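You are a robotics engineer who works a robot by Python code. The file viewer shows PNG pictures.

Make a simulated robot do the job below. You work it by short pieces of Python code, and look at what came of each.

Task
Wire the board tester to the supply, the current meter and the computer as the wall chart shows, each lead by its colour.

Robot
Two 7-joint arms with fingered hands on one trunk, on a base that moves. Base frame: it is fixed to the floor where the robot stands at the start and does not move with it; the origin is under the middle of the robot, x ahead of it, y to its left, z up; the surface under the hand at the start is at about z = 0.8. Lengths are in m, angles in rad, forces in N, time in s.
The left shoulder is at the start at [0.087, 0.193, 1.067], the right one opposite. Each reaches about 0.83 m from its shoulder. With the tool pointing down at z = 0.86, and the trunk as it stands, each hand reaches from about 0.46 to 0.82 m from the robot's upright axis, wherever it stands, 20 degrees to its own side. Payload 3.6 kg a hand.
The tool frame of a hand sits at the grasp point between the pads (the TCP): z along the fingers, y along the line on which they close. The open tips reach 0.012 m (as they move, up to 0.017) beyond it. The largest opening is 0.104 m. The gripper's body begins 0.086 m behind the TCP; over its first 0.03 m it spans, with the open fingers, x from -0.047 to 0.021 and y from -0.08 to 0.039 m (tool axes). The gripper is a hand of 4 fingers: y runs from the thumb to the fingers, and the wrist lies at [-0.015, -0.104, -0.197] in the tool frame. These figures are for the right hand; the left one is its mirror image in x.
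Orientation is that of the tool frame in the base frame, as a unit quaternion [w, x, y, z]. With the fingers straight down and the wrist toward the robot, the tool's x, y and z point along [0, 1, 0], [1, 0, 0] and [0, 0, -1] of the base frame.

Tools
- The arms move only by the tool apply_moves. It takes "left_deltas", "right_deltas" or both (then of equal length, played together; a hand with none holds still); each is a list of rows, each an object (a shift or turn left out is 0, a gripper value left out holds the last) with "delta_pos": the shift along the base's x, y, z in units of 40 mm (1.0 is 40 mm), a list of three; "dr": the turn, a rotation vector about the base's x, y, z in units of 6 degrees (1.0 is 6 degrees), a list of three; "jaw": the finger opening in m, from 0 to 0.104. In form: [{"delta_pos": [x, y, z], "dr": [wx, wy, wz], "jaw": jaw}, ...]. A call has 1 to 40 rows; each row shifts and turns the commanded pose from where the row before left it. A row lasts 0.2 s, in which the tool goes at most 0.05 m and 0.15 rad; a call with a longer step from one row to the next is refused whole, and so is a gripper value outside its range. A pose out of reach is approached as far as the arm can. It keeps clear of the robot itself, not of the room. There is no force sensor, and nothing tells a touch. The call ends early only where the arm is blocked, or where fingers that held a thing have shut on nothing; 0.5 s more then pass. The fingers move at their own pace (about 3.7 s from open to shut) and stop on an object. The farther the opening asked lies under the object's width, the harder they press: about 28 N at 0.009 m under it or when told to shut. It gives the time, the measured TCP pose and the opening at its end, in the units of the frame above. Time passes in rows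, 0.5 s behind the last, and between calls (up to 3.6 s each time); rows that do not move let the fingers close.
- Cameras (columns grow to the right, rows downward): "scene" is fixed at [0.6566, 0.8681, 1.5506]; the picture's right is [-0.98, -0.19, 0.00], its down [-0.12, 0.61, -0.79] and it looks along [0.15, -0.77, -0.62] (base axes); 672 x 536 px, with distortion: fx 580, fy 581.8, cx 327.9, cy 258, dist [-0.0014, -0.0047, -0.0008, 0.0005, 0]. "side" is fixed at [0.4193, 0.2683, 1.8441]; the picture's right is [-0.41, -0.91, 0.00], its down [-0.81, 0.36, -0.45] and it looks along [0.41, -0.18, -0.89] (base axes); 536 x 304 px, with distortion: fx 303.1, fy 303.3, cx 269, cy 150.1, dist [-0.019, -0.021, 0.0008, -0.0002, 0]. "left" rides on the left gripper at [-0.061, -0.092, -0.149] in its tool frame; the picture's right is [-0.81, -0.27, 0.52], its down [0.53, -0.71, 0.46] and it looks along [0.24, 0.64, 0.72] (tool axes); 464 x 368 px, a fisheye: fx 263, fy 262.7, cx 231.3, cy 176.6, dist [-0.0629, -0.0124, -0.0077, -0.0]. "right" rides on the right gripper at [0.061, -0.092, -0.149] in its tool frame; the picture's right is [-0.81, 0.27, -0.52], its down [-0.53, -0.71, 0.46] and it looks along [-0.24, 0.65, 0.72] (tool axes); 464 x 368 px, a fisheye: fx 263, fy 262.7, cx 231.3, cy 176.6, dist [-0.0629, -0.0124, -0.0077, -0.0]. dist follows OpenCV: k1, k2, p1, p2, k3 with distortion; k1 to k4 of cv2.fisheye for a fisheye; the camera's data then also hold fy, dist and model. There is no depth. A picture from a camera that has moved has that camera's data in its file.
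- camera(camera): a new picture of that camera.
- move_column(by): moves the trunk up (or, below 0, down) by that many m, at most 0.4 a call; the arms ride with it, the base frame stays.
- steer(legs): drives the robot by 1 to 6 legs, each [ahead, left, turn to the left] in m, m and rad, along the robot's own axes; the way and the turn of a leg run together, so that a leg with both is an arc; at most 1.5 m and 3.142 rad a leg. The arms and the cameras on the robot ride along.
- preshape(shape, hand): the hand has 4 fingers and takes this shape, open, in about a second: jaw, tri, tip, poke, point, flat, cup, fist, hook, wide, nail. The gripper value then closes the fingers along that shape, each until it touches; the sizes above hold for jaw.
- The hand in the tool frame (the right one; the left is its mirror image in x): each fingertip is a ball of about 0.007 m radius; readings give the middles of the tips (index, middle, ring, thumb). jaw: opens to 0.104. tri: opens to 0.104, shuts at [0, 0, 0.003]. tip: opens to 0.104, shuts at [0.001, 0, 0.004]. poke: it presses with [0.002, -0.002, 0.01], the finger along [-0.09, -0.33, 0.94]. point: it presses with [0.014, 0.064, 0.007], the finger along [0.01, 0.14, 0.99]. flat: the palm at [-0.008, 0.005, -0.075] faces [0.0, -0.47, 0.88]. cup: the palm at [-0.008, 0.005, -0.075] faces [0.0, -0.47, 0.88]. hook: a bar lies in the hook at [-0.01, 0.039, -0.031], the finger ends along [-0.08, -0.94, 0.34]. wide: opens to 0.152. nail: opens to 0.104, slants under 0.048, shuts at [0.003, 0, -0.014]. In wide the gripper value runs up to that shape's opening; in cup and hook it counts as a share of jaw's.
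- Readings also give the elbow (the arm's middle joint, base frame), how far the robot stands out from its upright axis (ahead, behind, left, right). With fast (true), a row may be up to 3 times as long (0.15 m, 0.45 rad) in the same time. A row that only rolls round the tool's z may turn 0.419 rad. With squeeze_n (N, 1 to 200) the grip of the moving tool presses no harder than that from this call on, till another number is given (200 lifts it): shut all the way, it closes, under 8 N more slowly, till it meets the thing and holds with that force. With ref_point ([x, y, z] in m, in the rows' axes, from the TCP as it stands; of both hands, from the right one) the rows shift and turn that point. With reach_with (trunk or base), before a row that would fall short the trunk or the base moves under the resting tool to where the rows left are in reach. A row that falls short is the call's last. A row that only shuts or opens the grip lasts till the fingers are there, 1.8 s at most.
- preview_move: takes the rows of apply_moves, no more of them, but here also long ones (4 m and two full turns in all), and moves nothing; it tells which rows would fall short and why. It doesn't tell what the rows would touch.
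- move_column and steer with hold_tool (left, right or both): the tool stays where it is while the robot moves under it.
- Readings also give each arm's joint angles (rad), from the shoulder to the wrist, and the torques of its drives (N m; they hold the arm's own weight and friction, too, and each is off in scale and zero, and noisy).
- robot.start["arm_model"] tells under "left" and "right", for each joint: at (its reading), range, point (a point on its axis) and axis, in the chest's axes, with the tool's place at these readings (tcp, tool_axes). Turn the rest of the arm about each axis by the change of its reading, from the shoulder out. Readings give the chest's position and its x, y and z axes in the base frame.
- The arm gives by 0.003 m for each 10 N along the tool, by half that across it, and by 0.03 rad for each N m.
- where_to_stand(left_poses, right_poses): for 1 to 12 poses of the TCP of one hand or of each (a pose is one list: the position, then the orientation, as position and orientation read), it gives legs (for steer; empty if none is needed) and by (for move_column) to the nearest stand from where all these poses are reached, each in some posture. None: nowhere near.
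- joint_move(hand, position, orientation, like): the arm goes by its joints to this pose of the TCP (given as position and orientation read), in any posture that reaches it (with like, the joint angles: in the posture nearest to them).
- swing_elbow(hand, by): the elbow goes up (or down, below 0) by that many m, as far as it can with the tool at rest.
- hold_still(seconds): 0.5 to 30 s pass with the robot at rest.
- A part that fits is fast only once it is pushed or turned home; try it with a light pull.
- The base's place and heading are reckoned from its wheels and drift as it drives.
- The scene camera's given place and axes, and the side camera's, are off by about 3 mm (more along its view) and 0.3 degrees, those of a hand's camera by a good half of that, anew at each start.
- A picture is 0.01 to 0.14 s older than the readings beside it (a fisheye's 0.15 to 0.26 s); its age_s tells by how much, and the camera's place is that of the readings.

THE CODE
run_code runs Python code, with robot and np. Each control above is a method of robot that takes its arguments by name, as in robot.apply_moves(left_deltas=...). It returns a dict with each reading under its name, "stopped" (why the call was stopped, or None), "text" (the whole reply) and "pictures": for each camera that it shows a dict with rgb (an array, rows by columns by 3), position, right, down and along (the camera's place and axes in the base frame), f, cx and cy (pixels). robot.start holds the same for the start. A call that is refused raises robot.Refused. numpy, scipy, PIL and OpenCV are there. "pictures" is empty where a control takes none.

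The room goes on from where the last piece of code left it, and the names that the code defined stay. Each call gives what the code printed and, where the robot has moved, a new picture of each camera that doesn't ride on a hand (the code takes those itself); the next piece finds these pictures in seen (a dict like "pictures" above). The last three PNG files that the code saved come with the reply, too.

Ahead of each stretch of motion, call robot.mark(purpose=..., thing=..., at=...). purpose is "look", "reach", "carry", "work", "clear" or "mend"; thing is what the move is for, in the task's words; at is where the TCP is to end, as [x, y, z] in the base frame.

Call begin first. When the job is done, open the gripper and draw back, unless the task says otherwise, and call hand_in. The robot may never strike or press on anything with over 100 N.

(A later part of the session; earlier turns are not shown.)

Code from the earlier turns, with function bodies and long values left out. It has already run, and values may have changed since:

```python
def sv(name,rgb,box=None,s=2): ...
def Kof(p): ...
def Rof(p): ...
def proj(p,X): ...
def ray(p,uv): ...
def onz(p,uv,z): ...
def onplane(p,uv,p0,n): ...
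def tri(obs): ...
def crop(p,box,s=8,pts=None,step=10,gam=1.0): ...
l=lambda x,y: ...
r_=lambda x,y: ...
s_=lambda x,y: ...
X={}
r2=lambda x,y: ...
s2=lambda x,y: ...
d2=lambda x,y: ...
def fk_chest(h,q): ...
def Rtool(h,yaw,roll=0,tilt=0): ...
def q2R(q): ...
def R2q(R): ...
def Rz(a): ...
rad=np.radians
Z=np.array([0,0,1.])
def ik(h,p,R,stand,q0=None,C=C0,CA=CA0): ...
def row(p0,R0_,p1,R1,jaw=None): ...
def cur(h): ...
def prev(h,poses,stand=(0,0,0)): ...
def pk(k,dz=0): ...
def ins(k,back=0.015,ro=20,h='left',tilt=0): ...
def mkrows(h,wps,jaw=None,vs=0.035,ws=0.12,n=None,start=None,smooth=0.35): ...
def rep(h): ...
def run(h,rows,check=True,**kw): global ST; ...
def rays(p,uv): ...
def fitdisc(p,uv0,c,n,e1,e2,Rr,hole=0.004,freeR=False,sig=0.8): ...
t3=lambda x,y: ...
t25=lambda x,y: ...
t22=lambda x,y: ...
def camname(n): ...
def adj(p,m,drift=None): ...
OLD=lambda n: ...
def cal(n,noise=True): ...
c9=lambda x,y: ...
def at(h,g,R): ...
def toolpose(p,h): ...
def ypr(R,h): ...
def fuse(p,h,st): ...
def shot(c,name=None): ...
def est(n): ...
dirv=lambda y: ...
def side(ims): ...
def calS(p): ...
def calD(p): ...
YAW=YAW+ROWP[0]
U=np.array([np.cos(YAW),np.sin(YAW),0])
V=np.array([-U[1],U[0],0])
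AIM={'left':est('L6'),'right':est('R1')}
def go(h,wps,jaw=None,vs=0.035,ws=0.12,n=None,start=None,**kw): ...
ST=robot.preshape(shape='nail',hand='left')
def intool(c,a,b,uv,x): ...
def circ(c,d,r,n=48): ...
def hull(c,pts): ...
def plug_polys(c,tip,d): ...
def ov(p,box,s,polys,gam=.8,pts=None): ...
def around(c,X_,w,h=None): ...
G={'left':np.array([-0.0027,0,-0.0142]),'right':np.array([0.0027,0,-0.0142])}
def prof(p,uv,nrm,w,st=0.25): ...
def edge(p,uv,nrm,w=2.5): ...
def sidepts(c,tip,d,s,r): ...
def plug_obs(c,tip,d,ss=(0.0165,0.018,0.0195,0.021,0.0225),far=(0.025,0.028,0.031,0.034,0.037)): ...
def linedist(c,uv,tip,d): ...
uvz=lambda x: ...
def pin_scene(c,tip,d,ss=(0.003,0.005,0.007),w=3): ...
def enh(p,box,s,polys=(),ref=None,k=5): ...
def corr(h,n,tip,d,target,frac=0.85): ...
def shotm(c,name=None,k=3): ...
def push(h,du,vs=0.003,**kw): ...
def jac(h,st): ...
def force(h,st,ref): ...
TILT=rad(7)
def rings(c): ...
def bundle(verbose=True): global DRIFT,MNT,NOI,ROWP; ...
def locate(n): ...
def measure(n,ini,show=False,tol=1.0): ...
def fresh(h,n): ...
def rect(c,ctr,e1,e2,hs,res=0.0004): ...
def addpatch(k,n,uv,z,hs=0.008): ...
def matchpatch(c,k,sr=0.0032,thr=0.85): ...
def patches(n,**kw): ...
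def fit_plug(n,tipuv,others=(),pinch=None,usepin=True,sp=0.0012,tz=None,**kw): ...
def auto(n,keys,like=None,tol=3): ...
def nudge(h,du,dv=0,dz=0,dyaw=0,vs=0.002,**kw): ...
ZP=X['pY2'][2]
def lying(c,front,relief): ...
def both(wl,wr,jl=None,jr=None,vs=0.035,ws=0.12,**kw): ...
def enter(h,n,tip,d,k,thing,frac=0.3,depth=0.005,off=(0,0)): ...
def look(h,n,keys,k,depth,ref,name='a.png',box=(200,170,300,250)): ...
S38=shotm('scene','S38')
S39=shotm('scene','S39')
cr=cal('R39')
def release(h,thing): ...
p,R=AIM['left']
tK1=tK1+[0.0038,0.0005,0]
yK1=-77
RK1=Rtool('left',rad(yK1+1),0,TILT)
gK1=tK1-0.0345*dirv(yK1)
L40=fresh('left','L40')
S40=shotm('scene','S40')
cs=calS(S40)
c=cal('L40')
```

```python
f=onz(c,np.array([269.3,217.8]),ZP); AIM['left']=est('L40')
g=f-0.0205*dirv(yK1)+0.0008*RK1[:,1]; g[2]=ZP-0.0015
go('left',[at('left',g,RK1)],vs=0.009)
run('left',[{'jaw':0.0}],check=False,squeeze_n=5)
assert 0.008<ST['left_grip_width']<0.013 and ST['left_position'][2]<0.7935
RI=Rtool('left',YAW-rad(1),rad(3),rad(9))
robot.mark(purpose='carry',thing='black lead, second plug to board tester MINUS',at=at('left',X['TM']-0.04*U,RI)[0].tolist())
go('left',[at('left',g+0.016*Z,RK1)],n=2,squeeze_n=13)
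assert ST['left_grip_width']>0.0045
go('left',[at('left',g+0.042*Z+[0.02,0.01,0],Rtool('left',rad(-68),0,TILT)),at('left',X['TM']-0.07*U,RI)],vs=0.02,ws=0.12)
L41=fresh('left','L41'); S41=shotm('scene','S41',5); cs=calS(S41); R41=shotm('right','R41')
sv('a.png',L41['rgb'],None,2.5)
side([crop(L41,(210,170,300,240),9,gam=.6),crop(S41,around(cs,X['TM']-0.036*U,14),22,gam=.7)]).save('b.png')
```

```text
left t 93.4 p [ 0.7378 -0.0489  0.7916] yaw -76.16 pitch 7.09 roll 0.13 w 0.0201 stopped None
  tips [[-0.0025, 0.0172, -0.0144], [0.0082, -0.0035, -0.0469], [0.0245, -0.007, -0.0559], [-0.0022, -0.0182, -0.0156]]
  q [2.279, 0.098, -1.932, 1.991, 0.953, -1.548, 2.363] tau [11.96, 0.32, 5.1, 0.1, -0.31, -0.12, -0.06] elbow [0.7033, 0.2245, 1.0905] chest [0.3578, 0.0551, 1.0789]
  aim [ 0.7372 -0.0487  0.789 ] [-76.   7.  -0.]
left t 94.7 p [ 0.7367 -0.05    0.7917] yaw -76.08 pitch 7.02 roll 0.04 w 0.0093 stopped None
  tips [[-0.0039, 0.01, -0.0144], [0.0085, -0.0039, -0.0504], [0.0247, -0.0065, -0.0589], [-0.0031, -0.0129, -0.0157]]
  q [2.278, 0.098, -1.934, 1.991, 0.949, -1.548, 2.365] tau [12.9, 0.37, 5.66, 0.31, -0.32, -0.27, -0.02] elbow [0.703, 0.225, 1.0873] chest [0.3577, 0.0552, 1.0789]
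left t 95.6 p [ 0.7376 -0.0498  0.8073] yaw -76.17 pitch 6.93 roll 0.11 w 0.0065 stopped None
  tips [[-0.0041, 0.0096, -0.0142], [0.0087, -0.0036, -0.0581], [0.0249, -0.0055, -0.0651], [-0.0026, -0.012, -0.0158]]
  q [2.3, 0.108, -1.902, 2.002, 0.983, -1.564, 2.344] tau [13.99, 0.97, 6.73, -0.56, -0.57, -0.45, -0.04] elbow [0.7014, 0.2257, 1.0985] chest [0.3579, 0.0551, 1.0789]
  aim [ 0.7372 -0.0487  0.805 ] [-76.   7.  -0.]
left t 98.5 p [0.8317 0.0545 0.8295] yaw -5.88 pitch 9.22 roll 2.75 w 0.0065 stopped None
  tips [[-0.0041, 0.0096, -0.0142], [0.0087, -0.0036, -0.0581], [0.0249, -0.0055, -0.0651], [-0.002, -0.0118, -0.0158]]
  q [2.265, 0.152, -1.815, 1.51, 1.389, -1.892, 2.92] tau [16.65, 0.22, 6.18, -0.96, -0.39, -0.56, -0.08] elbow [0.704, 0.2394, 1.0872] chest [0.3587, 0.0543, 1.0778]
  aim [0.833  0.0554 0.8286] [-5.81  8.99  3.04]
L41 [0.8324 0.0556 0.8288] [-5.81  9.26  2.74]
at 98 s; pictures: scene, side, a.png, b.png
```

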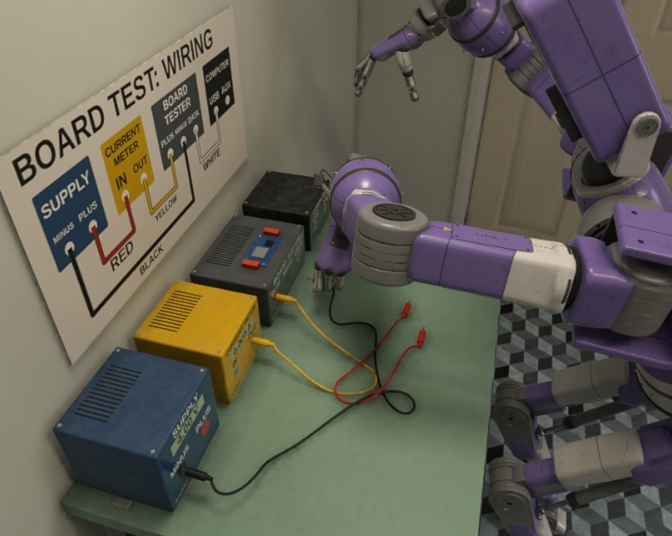

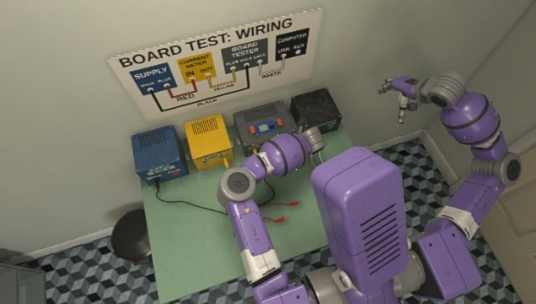

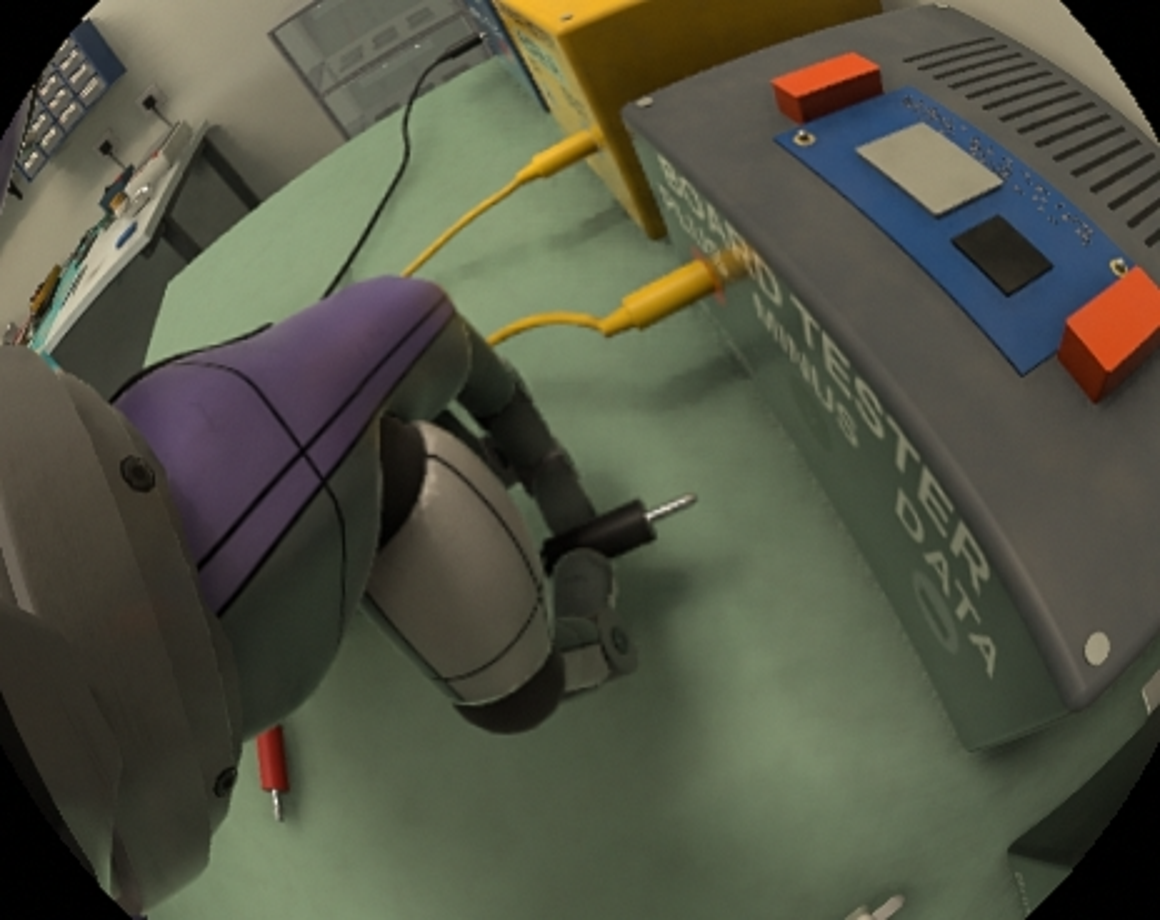

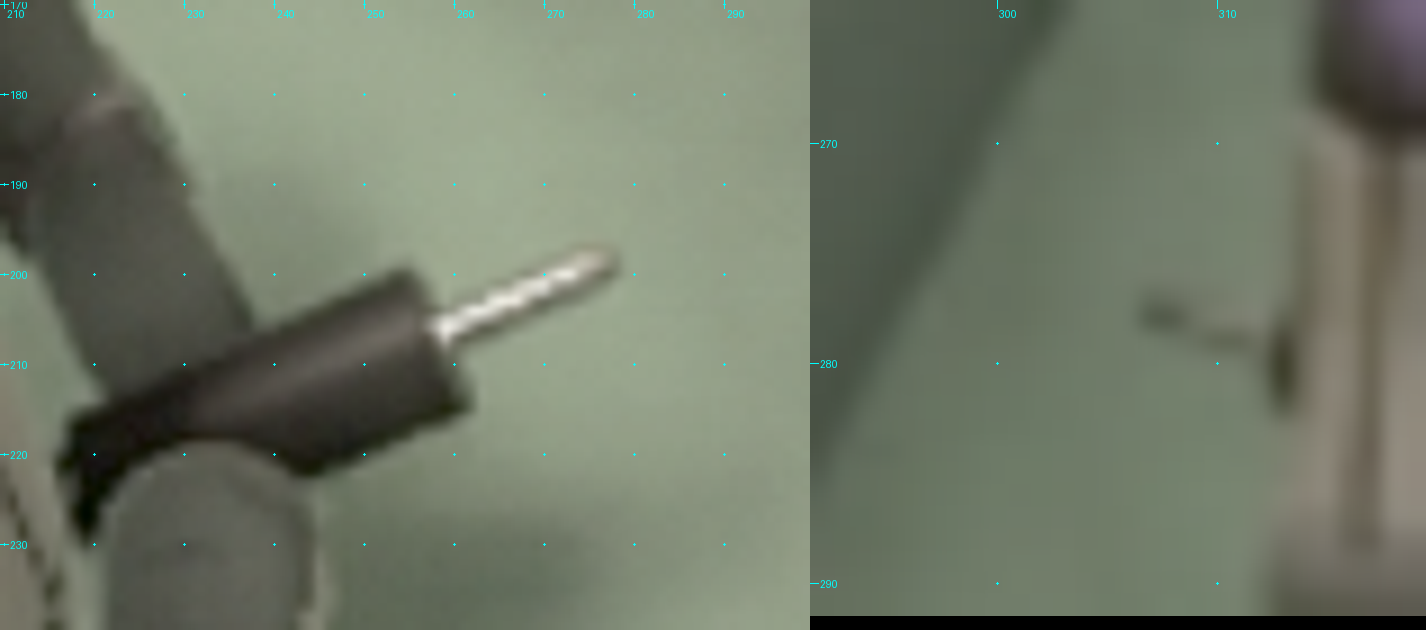

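```python
auto('L41',['DATA','t_scr1','t_scr2','b1','m_scr'])
o=[(cs,np.array([307.7,277.7]),'axis'),(cs,np.array([310.5,278.3]),'axis')]
tip,d,pts=fit_plug('L41',(278.6,197.8),o,far=()); a,b=est('L41'); TZ=(b.T@(tip-a))[2]; print(uvz(tip-X['TM']))
c=cal('L41')
side([ov(c,(210,170,300,240),9,plug_polys(c,tip,d),pts=pts),enh(cs,around(cs,tip,10),30,plug_polys(cs,tip,d),k=6)]).save('a.png')
assert -0.0115<TZ<-0.005
go('left',[corr('left','L41',tip,d,X['TM']-0.006*U,frac=0.75)],vs=0.009,ws=0.03)
L42=fresh('left','L42'); KT=['t_scr1','t_scr2','b1','m_scr']
auto('L42',KT); c=cal('L42')
tip,d,pts=fit_plug('L42',(278.6,197.8),tz=(TZ,0.0007),far=()); print(uvz(tip-X['TM']))
ov(c,(210,165,310,240),10,plug_polys(c,tip,d)+rings(c)[5:6],pts=pts).save('b.png')
```

```text
L41 noise [ 0.07  0.57 -0.39 -0.19 -0.41 -0.26] res sig [ 0.9  0.2 -0.3  0.4 -0.4 -0.1 -0.2 -0.2  0.  -0.7  0.6  0.  -0.4  0.4 -0.3  0.3 -0.2 -0.1] pose [0.8322 0.0549 0.8288]
L41 noise [ 0.08  0.57 -0.39 -0.18 -0.41 -0.27] res sig [ 0.9  0.2 -0.3  0.4 -0.4 -0.1 -0.2 -0.2  0.  -0.7  0.6  0.  -0.4  0.4 -0.3  0.3 -0.2 -0.1] pose [0.8322 0.0549 0.8288]
['DATA', 't_scr1', 't_scr2', 'b1', 'm_scr', 'tv1', 'tv2', 'chip1', 'chip2']
plug yaw-YAW -2.66 pitch -0.35 r 5.71 tip in tool [-0.0368 -0.0033 -0.0072] px [278.5 197.6] axis-pinch in tool [ 0.0001 -0.0012  0.0004] len 0.0344
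  res [-0.2  0.9  0.1 -0.3  0.2 -0.  -0.1  0.2  0.1  0.   0.  -0.  -0.2 -0.2 -0.1 -0.   0.   0.3 -1.   1.1 -0.   0. ]
[-0.0361 -0.0046 -0.0011]
left t 99.8 p [0.8622 0.0543 0.83  ] yaw -3.90 pitch 9.40 roll 2.90 w 0.0064 stopped None
  tips [[-0.0041, 0.0096, -0.0142], [0.0087, -0.0036, -0.0581], [0.0249, -0.0055, -0.0651], [-0.002, -0.0118, -0.0158]]
  q [2.255, 0.115, -1.815, 1.351, 1.365, -1.876, 2.831] tau [17.69, 1.16, 6.0, -0.73, -0.49, -0.55, -0.08] elbow [0.7047, 0.2271, 1.0829] chest [0.3588, 0.0542, 1.0777]
  aim [0.8633 0.0559 0.8296] [-3.82  9.25  3.04]
L42 [0.863  0.0548 0.8302] [-4.01  9.52  2.88]
L42 noise [ 0.08  1.27 -0.16 -1.27 -2.73 -1.91] res sig [-0.2  0.4  0.6 -0.3 -0.4 -0.4 -0.4 -0.5  0.7  0.1  0.1  0.4  0.1  0.2 -0.6  0.3] pose [0.862  0.0538 0.8297]
L42 noise [ 0.08  1.28 -0.16 -1.25 -2.74 -1.9 ] res sig [-0.2  0.4  0.6 -0.3 -0.4 -0.4 -0.4 -0.5  0.6  0.2  0.1  0.3  0.   0.2 -0.6  0.3] pose [0.862  0.0538 0.8297]
['t_scr1', 't_scr2', 'b1', 'm_scr', 'tv1', 'tv2', 'chip1', 'chip2']
plug yaw-YAW 0.31 pitch -0.07 r 5.67 tip in tool [-0.0368 -0.0029 -0.0072] px [278.3 197.1] axis-pinch in tool [ 0.0001 -0.0014  0.0005] len 0.0344
  res [-0.4  0.1 -0.1  0.1  0.4  0.3 -0.   0.3  0.2 -0.1 -0.1  0.2 -0.1 -0.3 -0.4  0.   0.   0.3 -1.1  0.9 -0. ]
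[-0.0063 -0.0013 -0.    ]
at 100 s; pictures: scene, side, a.png, b.png
```

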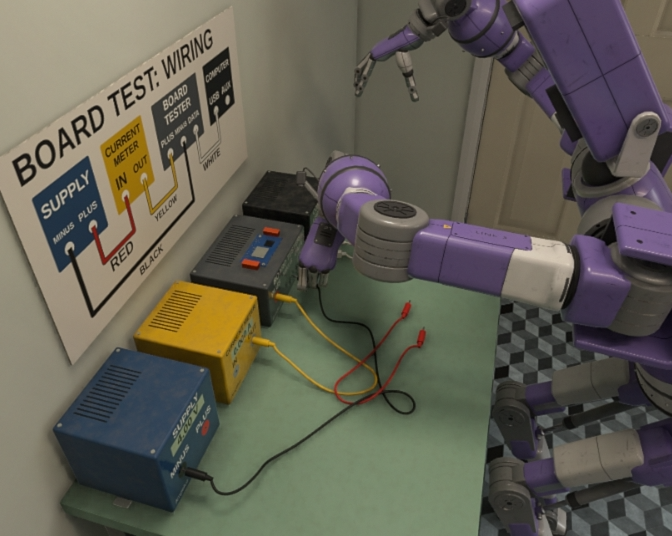

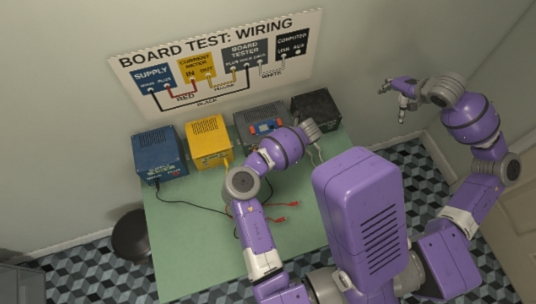

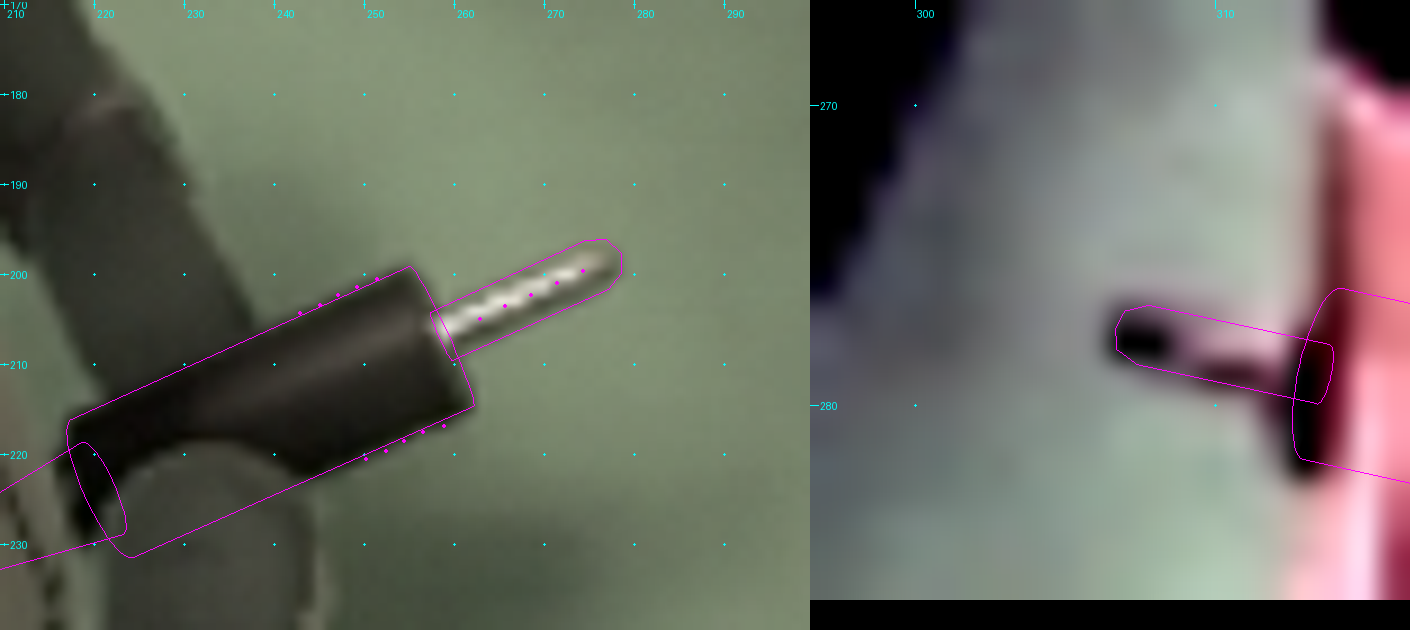

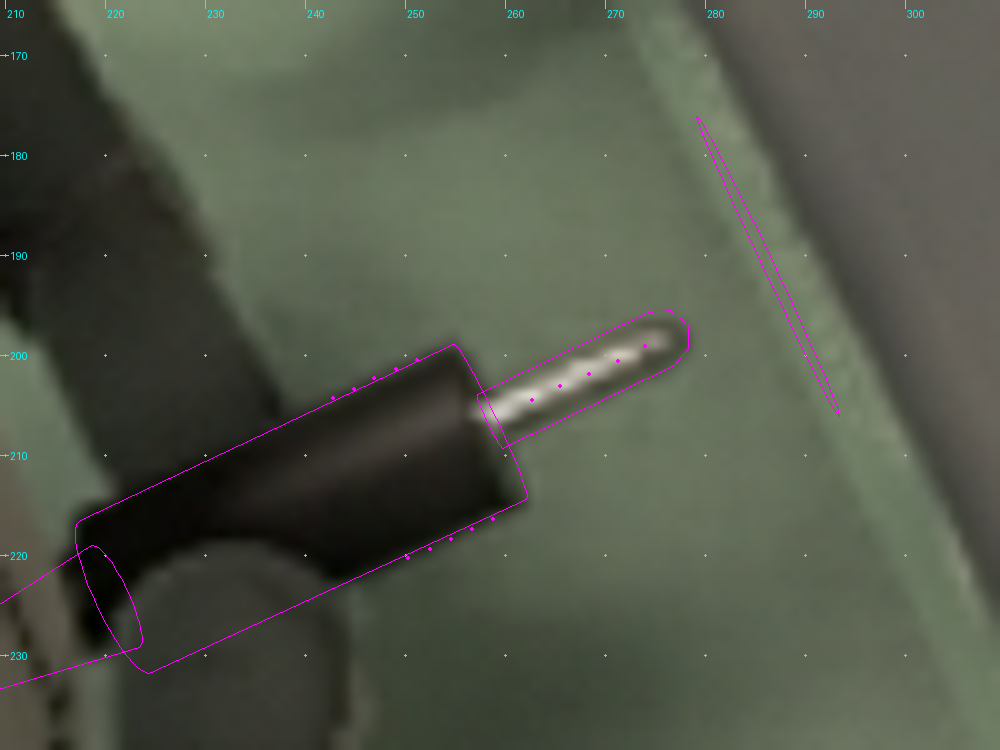

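```python
enter('left','L42',tip,d,'TM','black plug into board tester MINUS',depth=0.005)
F=force('left',ST,L42['st']); print(F)
if F[0]<5: nudge('left',5,vs=0.003)
look('left','L43',KT,'TM',0.0083,'L42')
```

```text
left t 101.3 p [0.874  0.054  0.8324] yaw -3.90 pitch 9.51 roll 2.90 w 0.0063 stopped None
  tips [[-0.0041, 0.0096, -0.0142], [0.0092, -0.0019, -0.058], [0.0255, -0.0039, -0.0661], [-0.002, -0.0118, -0.0158]]
  q [2.26, 0.099, -1.836, 1.295, 1.368, -1.852, 2.791] tau [18.02, 0.61, 6.03, -1.95, -1.17, -0.13, 0.01] elbow [0.7003, 0.2237, 1.0862] chest [0.3585, 0.0539, 1.0786]
  aim [0.8746 0.0562 0.8296] [-3.91  9.27  3.04]
[ 3.9 -0.5 -0.6]
left t 102.0 p [0.8777 0.0539 0.8315] yaw -3.90 pitch 9.51 roll 2.90 w 0.0062 stopped None
  tips [[-0.0041, 0.0096, -0.0142], [0.0092, -0.0019, -0.058], [0.0255, -0.0039, -0.0661], [-0.002, -0.0118, -0.0158]]
  q [2.258, 0.091, -1.836, 1.272, 1.365, -1.848, 2.777] tau [18.49, 0.64, 6.03, -2.25, -1.4, -0.02, 0.05] elbow [0.7012, 0.2181, 1.0845] chest [0.3583, 0.0539, 1.0787]
  aim [0.8796 0.0558 0.8296] [-3.91  9.27  3.04]
L43 [0.876  0.0545 0.8319] [-3.92  9.46  2.9 ]
L43 noise [ 0.57 -0.02  0.12  0.67 -1.18 -0.6 ] res sig [ 0.6  0.4  0.8 -0.3 -0.9 -0.4 -0.2 -0.7  0.8 -0.  -0.1  0.2 -0.4  0.3 -0.6  0.4] pose [0.8764 0.0546 0.8317]
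L43 noise [ 0.57 -0.02  0.12  0.68 -1.18 -0.6 ] res sig [ 0.6  0.4  0.8 -0.3 -0.9 -0.4 -0.2 -0.7  0.8 -0.  -0.1  0.2 -0.4  0.3 -0.5  0.5] pose [0.8764 0.0546 0.8317]
['t_scr1', 't_scr2', 'b1', 'm_scr', 'tv1', 'tv2', 'chip1', 'chip2']
pinch [-0.0268  0.0032  0.0031] F [ 5.1 -0.5 -0.4]
at 102 s; pictures: scene, side, a.png
```

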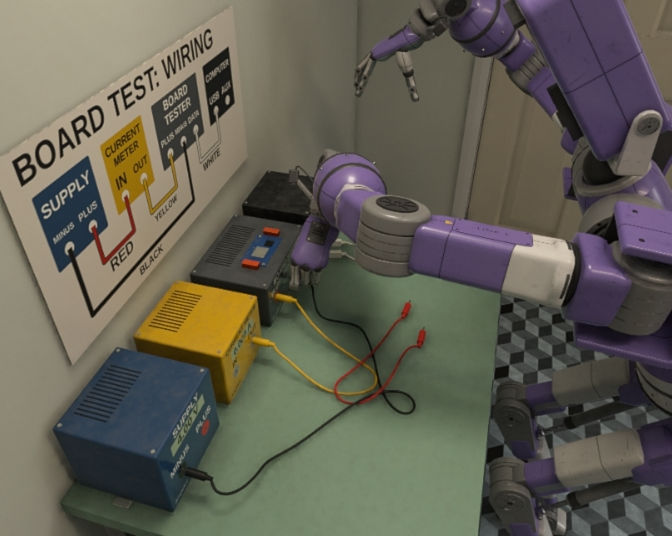

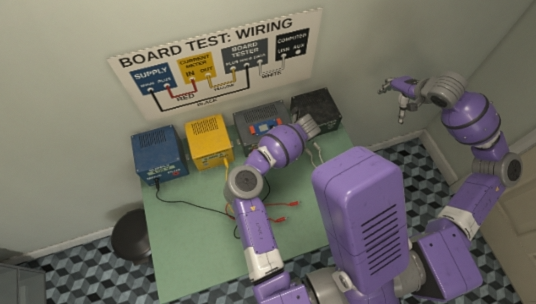

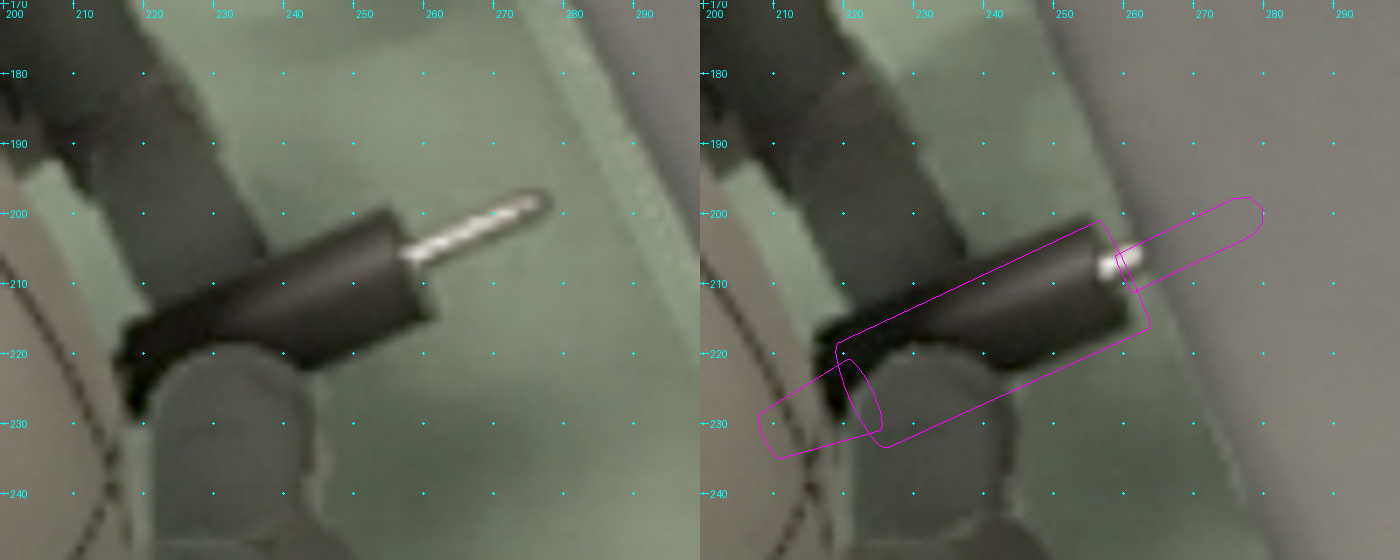

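```python
def to_pinch(h,n,k,u,v,z,**kw):
    a,b=est(n); e=uvz(a+b@G[h]-X[k])*1e3; nudge(h,u-e[0],v-e[1],z-e[2],**kw)
run('left',[{'jaw':0.017}],check=False)
L44=fresh('left','L44'); auto('L44',KT)
to_pinch('left','L44','TM',-43.5,2.3,1.0,vs=0.008)
run('left',[{'jaw':0.0}],check=False,squeeze_n=20)
look('left','L45',KT,'TM',0.0073,'L44')
```

```text
left t 103.5 p [0.879  0.0528 0.8317] yaw -3.90 pitch 9.51 roll 2.90 w 0.0173 stopped None
  tips [[-0.0032, 0.0165, -0.0143], [0.0098, -0.0034, -0.0479], [0.025, -0.007, -0.0568], [-0.0019, -0.0169, -0.0144]]
  q [2.258, 0.089, -1.836, 1.267, 1.363, -1.847, 2.773] tau [17.68, 0.5, 5.78, -1.22, -0.45, -0.58, -0.06] elbow [0.7014, 0.2186, 1.0869] chest [0.3588, 0.0539, 1.0786]
L44 [0.8781 0.0539 0.8312] [-3.94  9.55  2.9 ]
L44 noise [ 0.73 -0.32 -0.77  0.69 -1.9  -0.68] res sig [-0.1  0.9  1.1 -0.3 -0.9 -1.   0.2 -1.1  0.7  0.2  0.1  0.2 -0.4  0.4 -0.5  0.4] pose [0.8787 0.0536 0.8319]
L44 noise [ 0.73 -0.32 -0.77  0.68 -1.88 -0.71] res sig [-0.1  0.9  1.  -0.3 -0.9 -1.   0.2 -1.1  0.7  0.1  0.   0.3 -0.4  0.4 -0.5  0.4] pose [0.8787 0.0536 0.8319]
['t_scr1', 't_scr2', 'b1', 'm_scr', 'tv1', 'tv2', 'chip1', 'chip2']
left t 104.7 p [0.8603 0.0558 0.8291] yaw -4.01 pitch 9.51 roll 2.89 w 0.0173 stopped None
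  tips [[-0.0032, 0.0165, -0.0143], [0.0091, -0.003, -0.0481], [0.025, -0.007, -0.0568], [-0.0019, -0.0169, -0.0144]]
  q [2.253, 0.122, -1.826, 1.37, 1.368, -1.866, 2.847] tau [16.71, -0.12, 6.03, -1.08, -0.33, -0.69, -0.05] elbow [0.7008, 0.2276, 1.0859] chest [0.3588, 0.0539, 1.0786]
  aim [0.8606 0.0574 0.8274] [-3.91  9.27  3.04]
left t 106.6 p [0.8602 0.0558 0.8291] yaw -4.02 pitch 9.40 roll 2.89 w 0.0 stopped None
  tips [[-0.005, 0.0032, -0.0134], [0.0088, -0.0023, -0.0516], [0.0248, -0.0069, -0.0602], [-0.0025, -0.0121, -0.016]]
  q [2.253, 0.122, -1.826, 1.37, 1.368, -1.866, 2.845] tau [17.32, 0.45, 5.95, -1.48, -0.66, -0.65, 0.01] elbow [0.7008, 0.2276, 1.0859] chest [0.3588, 0.0538, 1.0786]
L45 [0.8596 0.0555 0.829 ] [-3.99  9.6   2.86]
L45 noise [ 0.7  -0.06  0.7  -0.71 -1.48 -0.61] res sig [ 0.3  0.4  0.6 -0.3 -0.3 -0.5 -0.4 -0.4  0.6  0.1  0.   0.3 -0.4  0.2 -0.4  0.3] pose [0.8599 0.0557 0.8282]
L45 noise [ 0.7  -0.05  0.7  -0.72 -1.5  -0.58] res sig [ 0.3  0.4  0.6 -0.4 -0.3 -0.5 -0.4 -0.4  0.5  0.2  0.1  0.3 -0.4  0.2 -0.4  0.3] pose [0.8599 0.0557 0.8282]
['t_scr1', 't_scr2', 'b1', 'm_scr', 'tv1', 'tv2', 'chip1', 'chip2']
pinch [-0.0434  0.0027 -0.0004] F [0.7 0.2 0.3]
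at 107 s; pictures: scene, side, a.png
```

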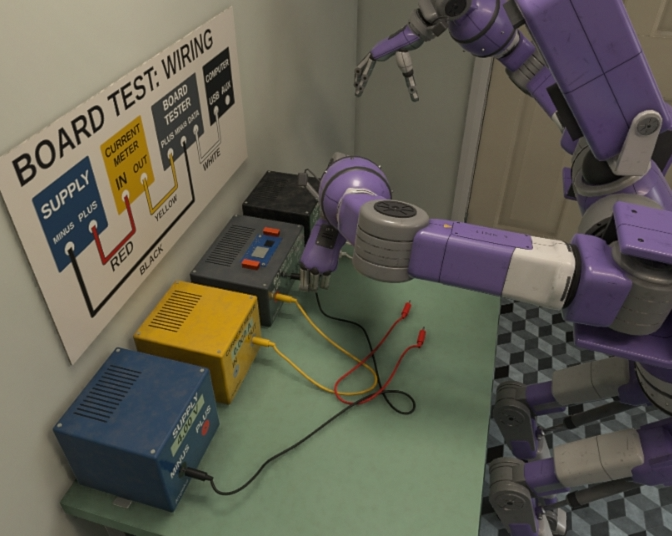

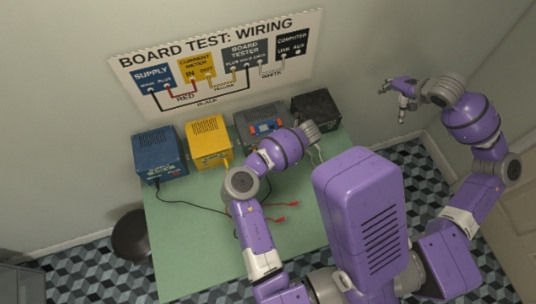

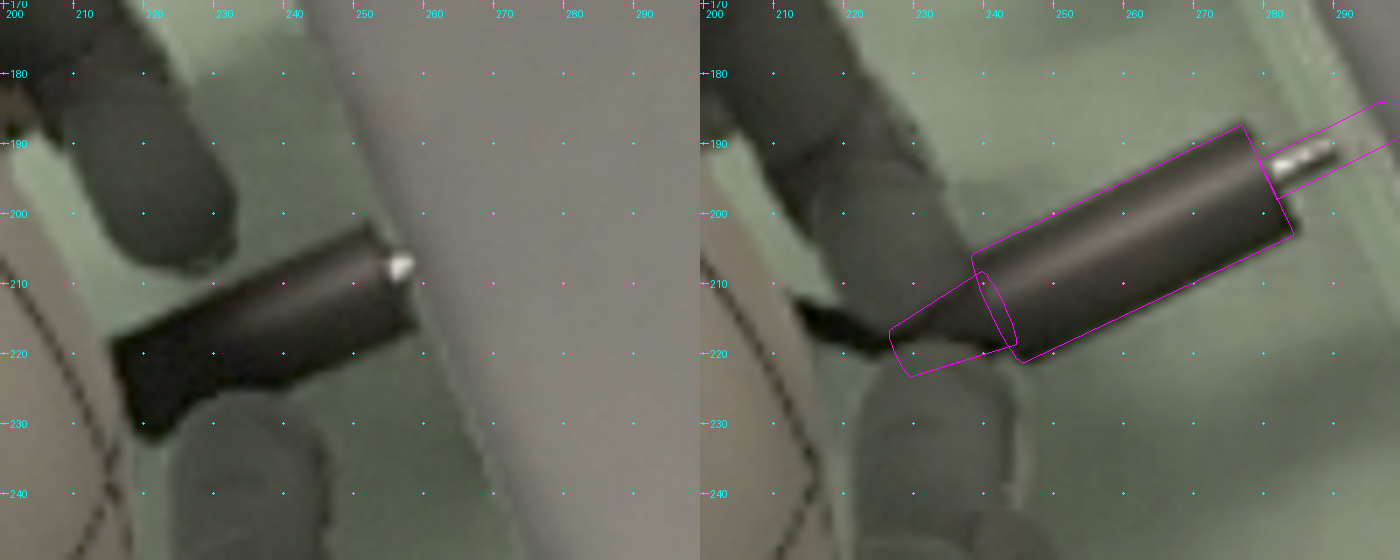

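```python
nudge('left',15,0.4,0,vs=0.0035,squeeze_n=25)
look('left','L46',KT,'TM',0.014,'L45')
```

```text
left t 108.6 p [0.8717 0.0536 0.8245] yaw -4.02 pitch 9.51 roll 2.77 w 0.0 stopped None
  tips [[-0.0047, -0.0001, -0.0129], [0.007, -0.0014, -0.0588], [0.0253, -0.0042, -0.0658], [-0.0008, -0.0079, -0.0149]]
  q [2.241, 0.096, -1.831, 1.297, 1.351, -1.85, 2.798] tau [24.46, 2.07, 7.45, -3.93, -2.79, -0.95, 0.26] elbow [0.7052, 0.2228, 1.0819] chest [0.359, 0.0537, 1.0786]
  aim [0.8756 0.0564 0.8274] [-3.91  9.27  3.04]
L46 [0.8713 0.0546 0.8242] [-4.05  9.43  2.8 ]
L46 noise [-0.15  1.13 -0.37 -0.25 -1.15  0.28] res sig [ 0.6  0.4  0.6  0.  -0.7 -0.5 -0.3 -0.6  0.7  0.  -0.2  0.1 -0.2  0.4 -0.7  0.4] pose [0.8705 0.0537 0.824 ]
L46 noise [-0.15  1.13 -0.37 -0.25 -1.15  0.3 ] res sig [ 0.6  0.4  0.6 -0.  -0.7 -0.5 -0.3 -0.6  0.6  0.  -0.1  0.1 -0.2  0.4 -0.7  0.4] pose [0.8705 0.0537 0.824 ]
['t_scr1', 't_scr2', 'b1', 'm_scr', 'tv1', 'tv2', 'chip1', 'chip2']
pinch [-0.0327  0.0017 -0.0046] F [6.7 1.4 9.8]
at 109 s; pictures: scene, side, a.png
```

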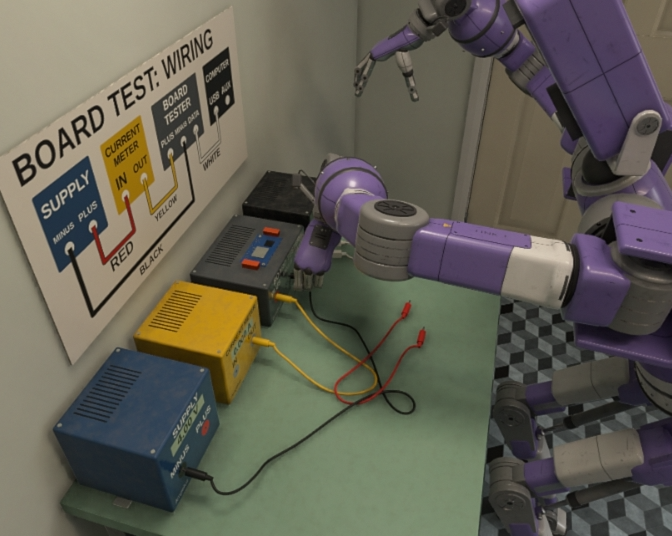

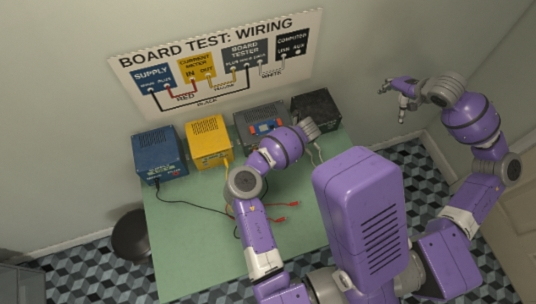

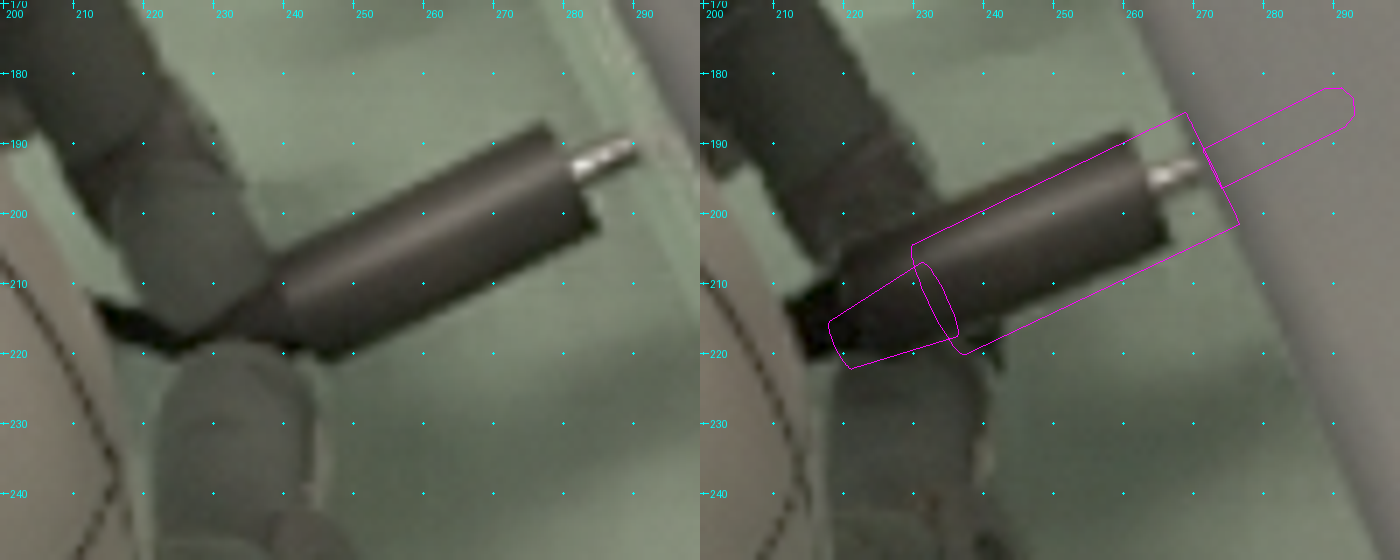

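```python
robot.mark(purpose='mend',thing='black plug in board tester MINUS: press home',at=AIM['left'][0].tolist())
run('left',[{'jaw':0.017}],check=False)
L47=fresh('left','L47'); auto('L47',KT); a,b=est('L47'); print(uvz(a+b@G['left']-X['TM']))
to_pinch('left','L47','TM',-42.5,3.0,2.3,vs=0.008)
run('left',[{'jaw':0.0}],check=False,squeeze_n=14)
look('left','L48',KT,'TM',0.008,'L47')
```

```text
left t 109.9 p [0.874  0.0529 0.8278] yaw -3.90 pitch 9.51 roll 2.90 w 0.0185 stopped None
  tips [[-0.0024, 0.0161, -0.0142], [0.0092, -0.0032, -0.0468], [0.0253, -0.0069, -0.0553], [-0.0034, -0.0176, -0.015]]
  q [2.246, 0.098, -1.827, 1.288, 1.353, -1.854, 2.789] tau [17.43, 0.65, 5.77, -0.86, -0.43, -0.58, -0.06] elbow [0.7036, 0.2214, 1.0843] chest [0.3588, 0.0539, 1.0786]
L47 [0.875  0.0539 0.8286] [-3.96  9.6   2.91]
L47 noise [ 0.18 -0.08  0.02 -0.04 -2.45 -1.65] res sig [ 0.6  0.4  0.8 -0.2 -0.6 -0.5 -0.6 -0.6  0.8  0.2 -0.1  0.4 -0.3  0.2 -0.7  0.3] pose [0.8748 0.0541 0.8287]
L47 noise [ 0.18 -0.08  0.02 -0.02 -2.45 -1.68] res sig [ 0.6  0.4  0.8 -0.2 -0.6 -0.5 -0.6 -0.6  0.7  0.2 -0.1  0.4 -0.3  0.2 -0.7  0.2] pose [0.8748 0.0541 0.8287]
['t_scr1', 't_scr2', 'b1', 'm_scr', 'tv1', 'tv2', 'chip1', 'chip2']
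[-0.0284  0.0025  0.0001]
left t 110.8 p [0.8595 0.0565 0.8317] yaw -3.90 pitch 9.62 roll 2.89 w 0.018 stopped None
  tips [[-0.0024, 0.0161, -0.0142], [0.0092, -0.0032, -0.0468], [0.0253, -0.0069, -0.0553], [-0.0034, -0.0176, -0.015]]
  q [2.253, 0.124, -1.815, 1.368, 1.363, -1.876, 2.84] tau [17.23, 0.14, 6.27, -1.09, -0.35, -0.64, -0.11] elbow [0.7044, 0.2301, 1.0877] chest [0.3588, 0.0539, 1.0786]
  aim [0.8616 0.0582 0.8296] [-3.91  9.27  3.04]
left t 112.7 p [0.8596 0.056  0.8318] yaw -3.90 pitch 9.51 roll 2.90 w 0.0 stopped None
  tips [[-0.0048, 0.0024, -0.0142], [0.0092, -0.0039, -0.0526], [0.0252, -0.0077, -0.0608], [-0.0029, -0.0124, -0.0152]]
  q [2.253, 0.122, -1.815, 1.365, 1.363, -1.876, 2.838] tau [17.63, 0.63, 6.28, -1.11, -0.55, -0.48, -0.02] elbow [0.7044, 0.2306, 1.0854] chest [0.3587, 0.0539, 1.0786]
L48 [0.8615 0.0567 0.8318] [-4.03  9.67  2.97]
L48 noise [ 0.77  1.03 -0.47 -0.24 -3.18 -1.  ] res sig [ 0.1  0.1  0.7 -0.3 -0.3 -0.1 -0.6 -0.8  0.8  0.1 -0.3  0.5 -0.2  0.4 -0.4  0.2] pose [0.8612 0.0556 0.8315]
L48 noise [ 0.77  1.03 -0.47 -0.24 -3.18 -1.  ] res sig [ 0.1  0.1  0.7 -0.3 -0.3 -0.1 -0.6 -0.8  0.8  0.1 -0.2  0.4 -0.2  0.4 -0.3  0.2] pose [0.8612 0.0556 0.8315]
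['t_scr1', 't_scr2', 'b1', 'm_scr', 'tv1', 'tv2', 'chip1', 'chip2']
pinch [-0.0421  0.0027  0.0029] F [ 0.7 -0.6  0.8]
at 113 s; pictures: scene, side, a.png
```

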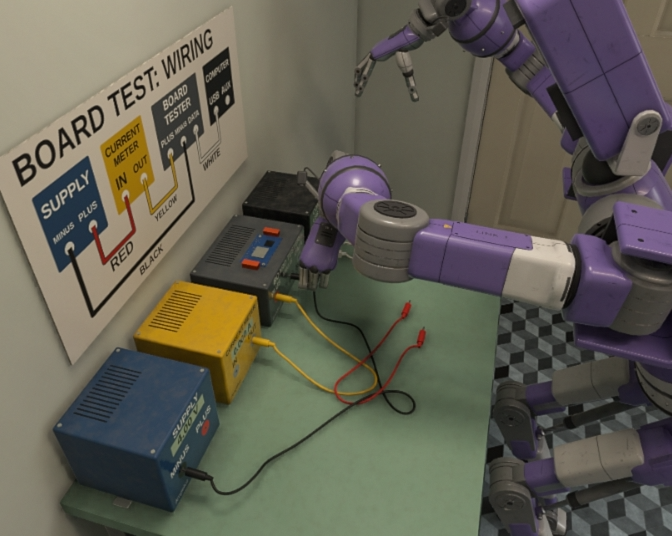

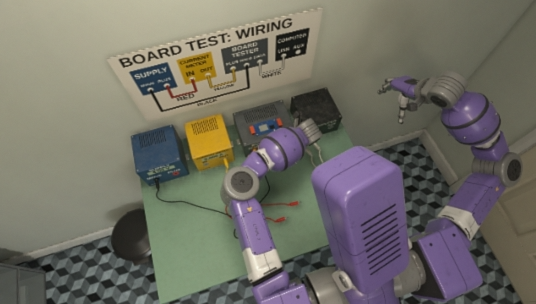

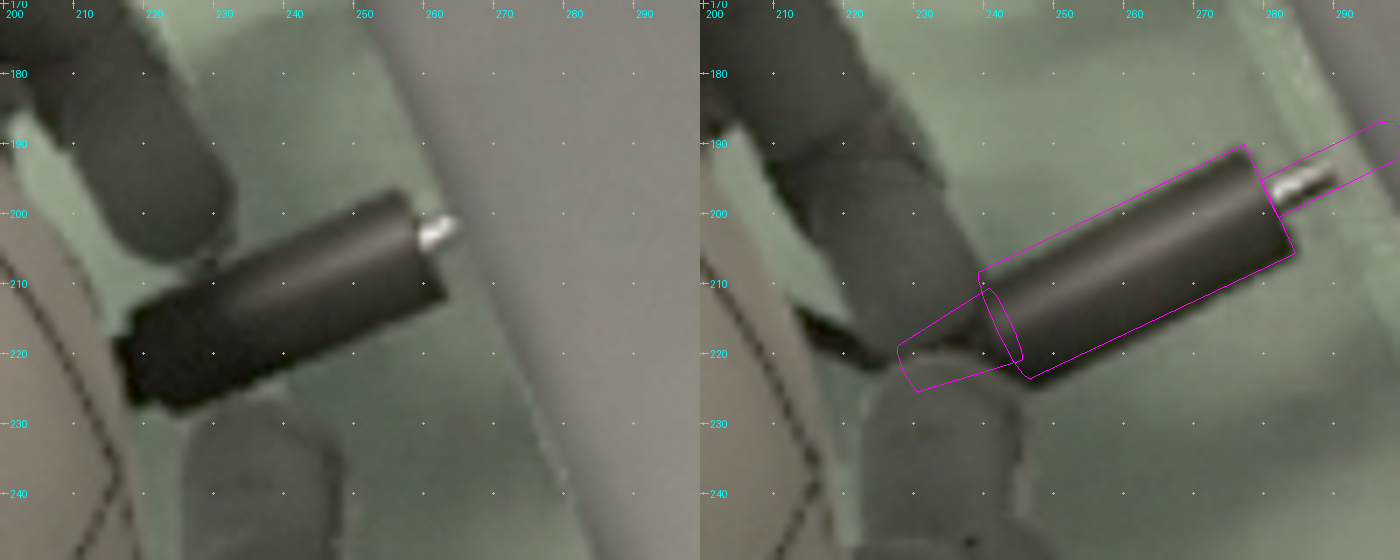

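```python
p,R=AIM['left']
go('left',[(p+0.001*U+0.0012*V-0.001*Z,R),(p+0.0075*U+0.0012*V-0.0013*Z,R)],vs=0.003)
look('left','L49',KT,'TM',0.008,'L48')
```

```text
left t 113.9 p [0.8636 0.0571 0.8299] yaw -4.02 pitch 9.40 roll 2.89 w 0.0 stopped None
  tips [[-0.0048, 0.0024, -0.0142], [0.0083, -0.0035, -0.0593], [0.0247, -0.005, -0.066], [-0.0013, -0.0117, -0.0152]]
  q [2.248, 0.119, -1.817, 1.344, 1.356, -1.871, 2.819] tau [19.24, 1.05, 6.33, -3.1, -2.58, 0.57, 0.19] elbow [0.7045, 0.2279, 1.0838] chest [0.3567, 0.0546, 1.0783]
  aim [0.8692 0.0587 0.8283] [-3.91  9.27  3.04]
L49 [0.865  0.0562 0.8306] [-4.11  9.55  2.85]
L49 noise [-0.22 -0.07  0.35 -0.   -2.48 -0.11] res sig [ 0.2  0.4  0.7 -0.3 -0.6 -0.3 -0.3 -0.7  0.7  0.1 -0.1  0.3 -0.2  0.3 -0.6  0.2] pose [0.8644 0.0567 0.8306]
L49 noise [-0.23 -0.07  0.35 -0.   -2.47 -0.11] res sig [ 0.2  0.4  0.7 -0.3 -0.6 -0.3 -0.3 -0.7  0.7  0.1 -0.   0.3 -0.2  0.3 -0.6  0.2] pose [0.8644 0.0567 0.8306]
['t_scr1', 't_scr2', 'b1', 'm_scr', 'tv1', 'tv2', 'chip1', 'chip2']
pinch [-0.039   0.0041  0.002 ] F [10.2 -0.8 -1.2]
at 114 s; pictures: scene, side, a.png
```

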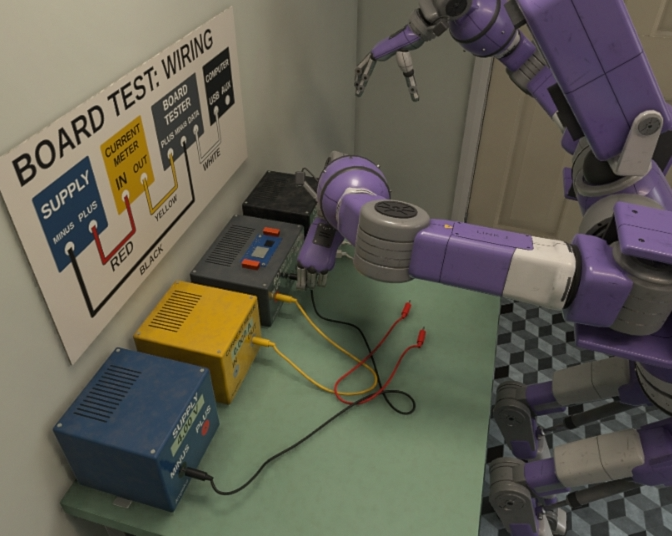

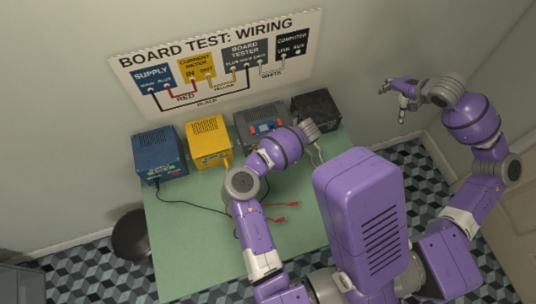

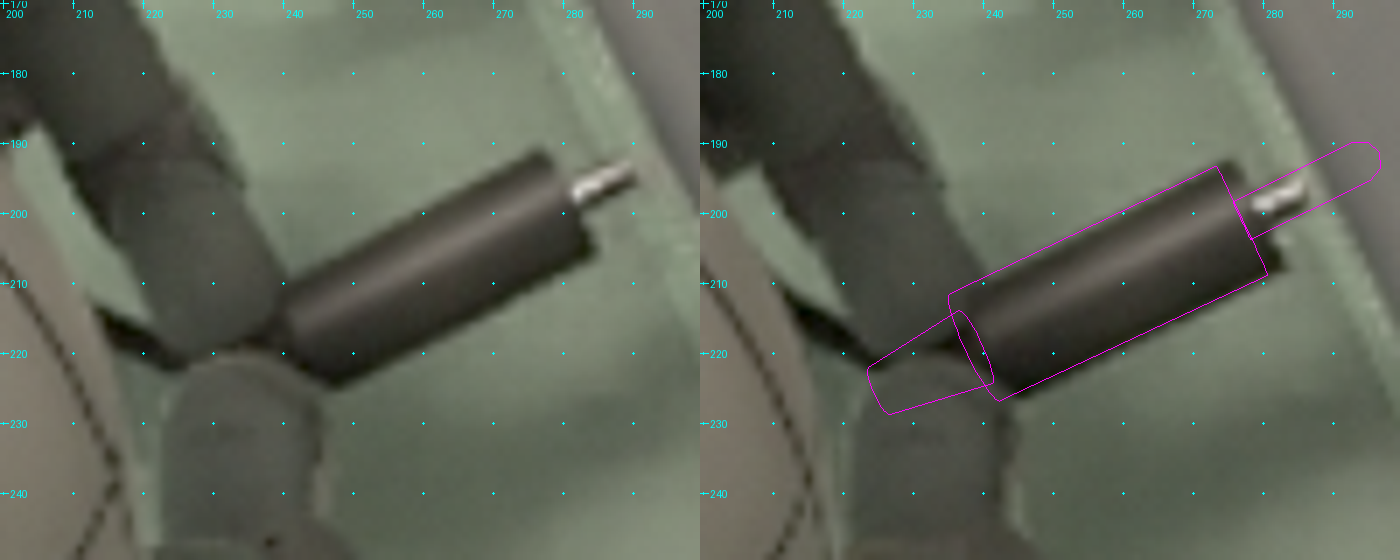

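```python
nudge('left',7.5,-0.3,-0.3,vs=0.0035)
look('left','L50',KT,'TM',0.014,'L48')
```

```text
left t 115.1 p [0.868  0.0567 0.8293] yaw -4.14 pitch 9.29 roll 2.88 w 0.0 stopped None
  tips [[-0.0039, 0.0034, -0.014], [0.0083, -0.0035, -0.0593], [0.0247, -0.005, -0.066], [-0.0013, -0.0117, -0.0152]]
  q [2.244, 0.11, -1.817, 1.312, 1.351, -1.866, 2.794] tau [21.76, 2.79, 6.55, -5.22, -4.71, 2.09, 0.58] elbow [0.7042, 0.2235, 1.0828] chest [0.3554, 0.0556, 1.0791]
  aim [0.8766 0.0577 0.828 ] [-3.91  9.27  3.04]
L50 [0.8698 0.0569 0.8319] [-4.18  9.41  2.91]
L50 noise [-0.07  1.59  0.65 -0.14 -2.33 -2.15] res sig [ 0.1  0.4  0.7 -0.4 -0.7 -0.2 -0.1 -0.8  0.6  0.1 -0.3  0.5 -0.4  0.6] pose [0.8686 0.0563 0.8308]
L50 noise [-0.03  1.56  0.66 -0.28 -2.69 -1.89] res sig [ 0.2  0.3  0.7 -0.4 -0.7 -0.3 -0.1 -0.9  0.6  0.1 -0.1  0.1 -0.4  0.4 -0.4  0.6] pose [0.8685 0.0563 0.8308]
['t_scr1', 't_scr2', 'b1', 'm_scr', 'tv1', 'tv2', 'chip1', 'chip2']
pinch [-0.0348  0.0041  0.0021] F [22.3 -1.8 -2.6]
at 115 s; pictures: scene, side, a.png
```

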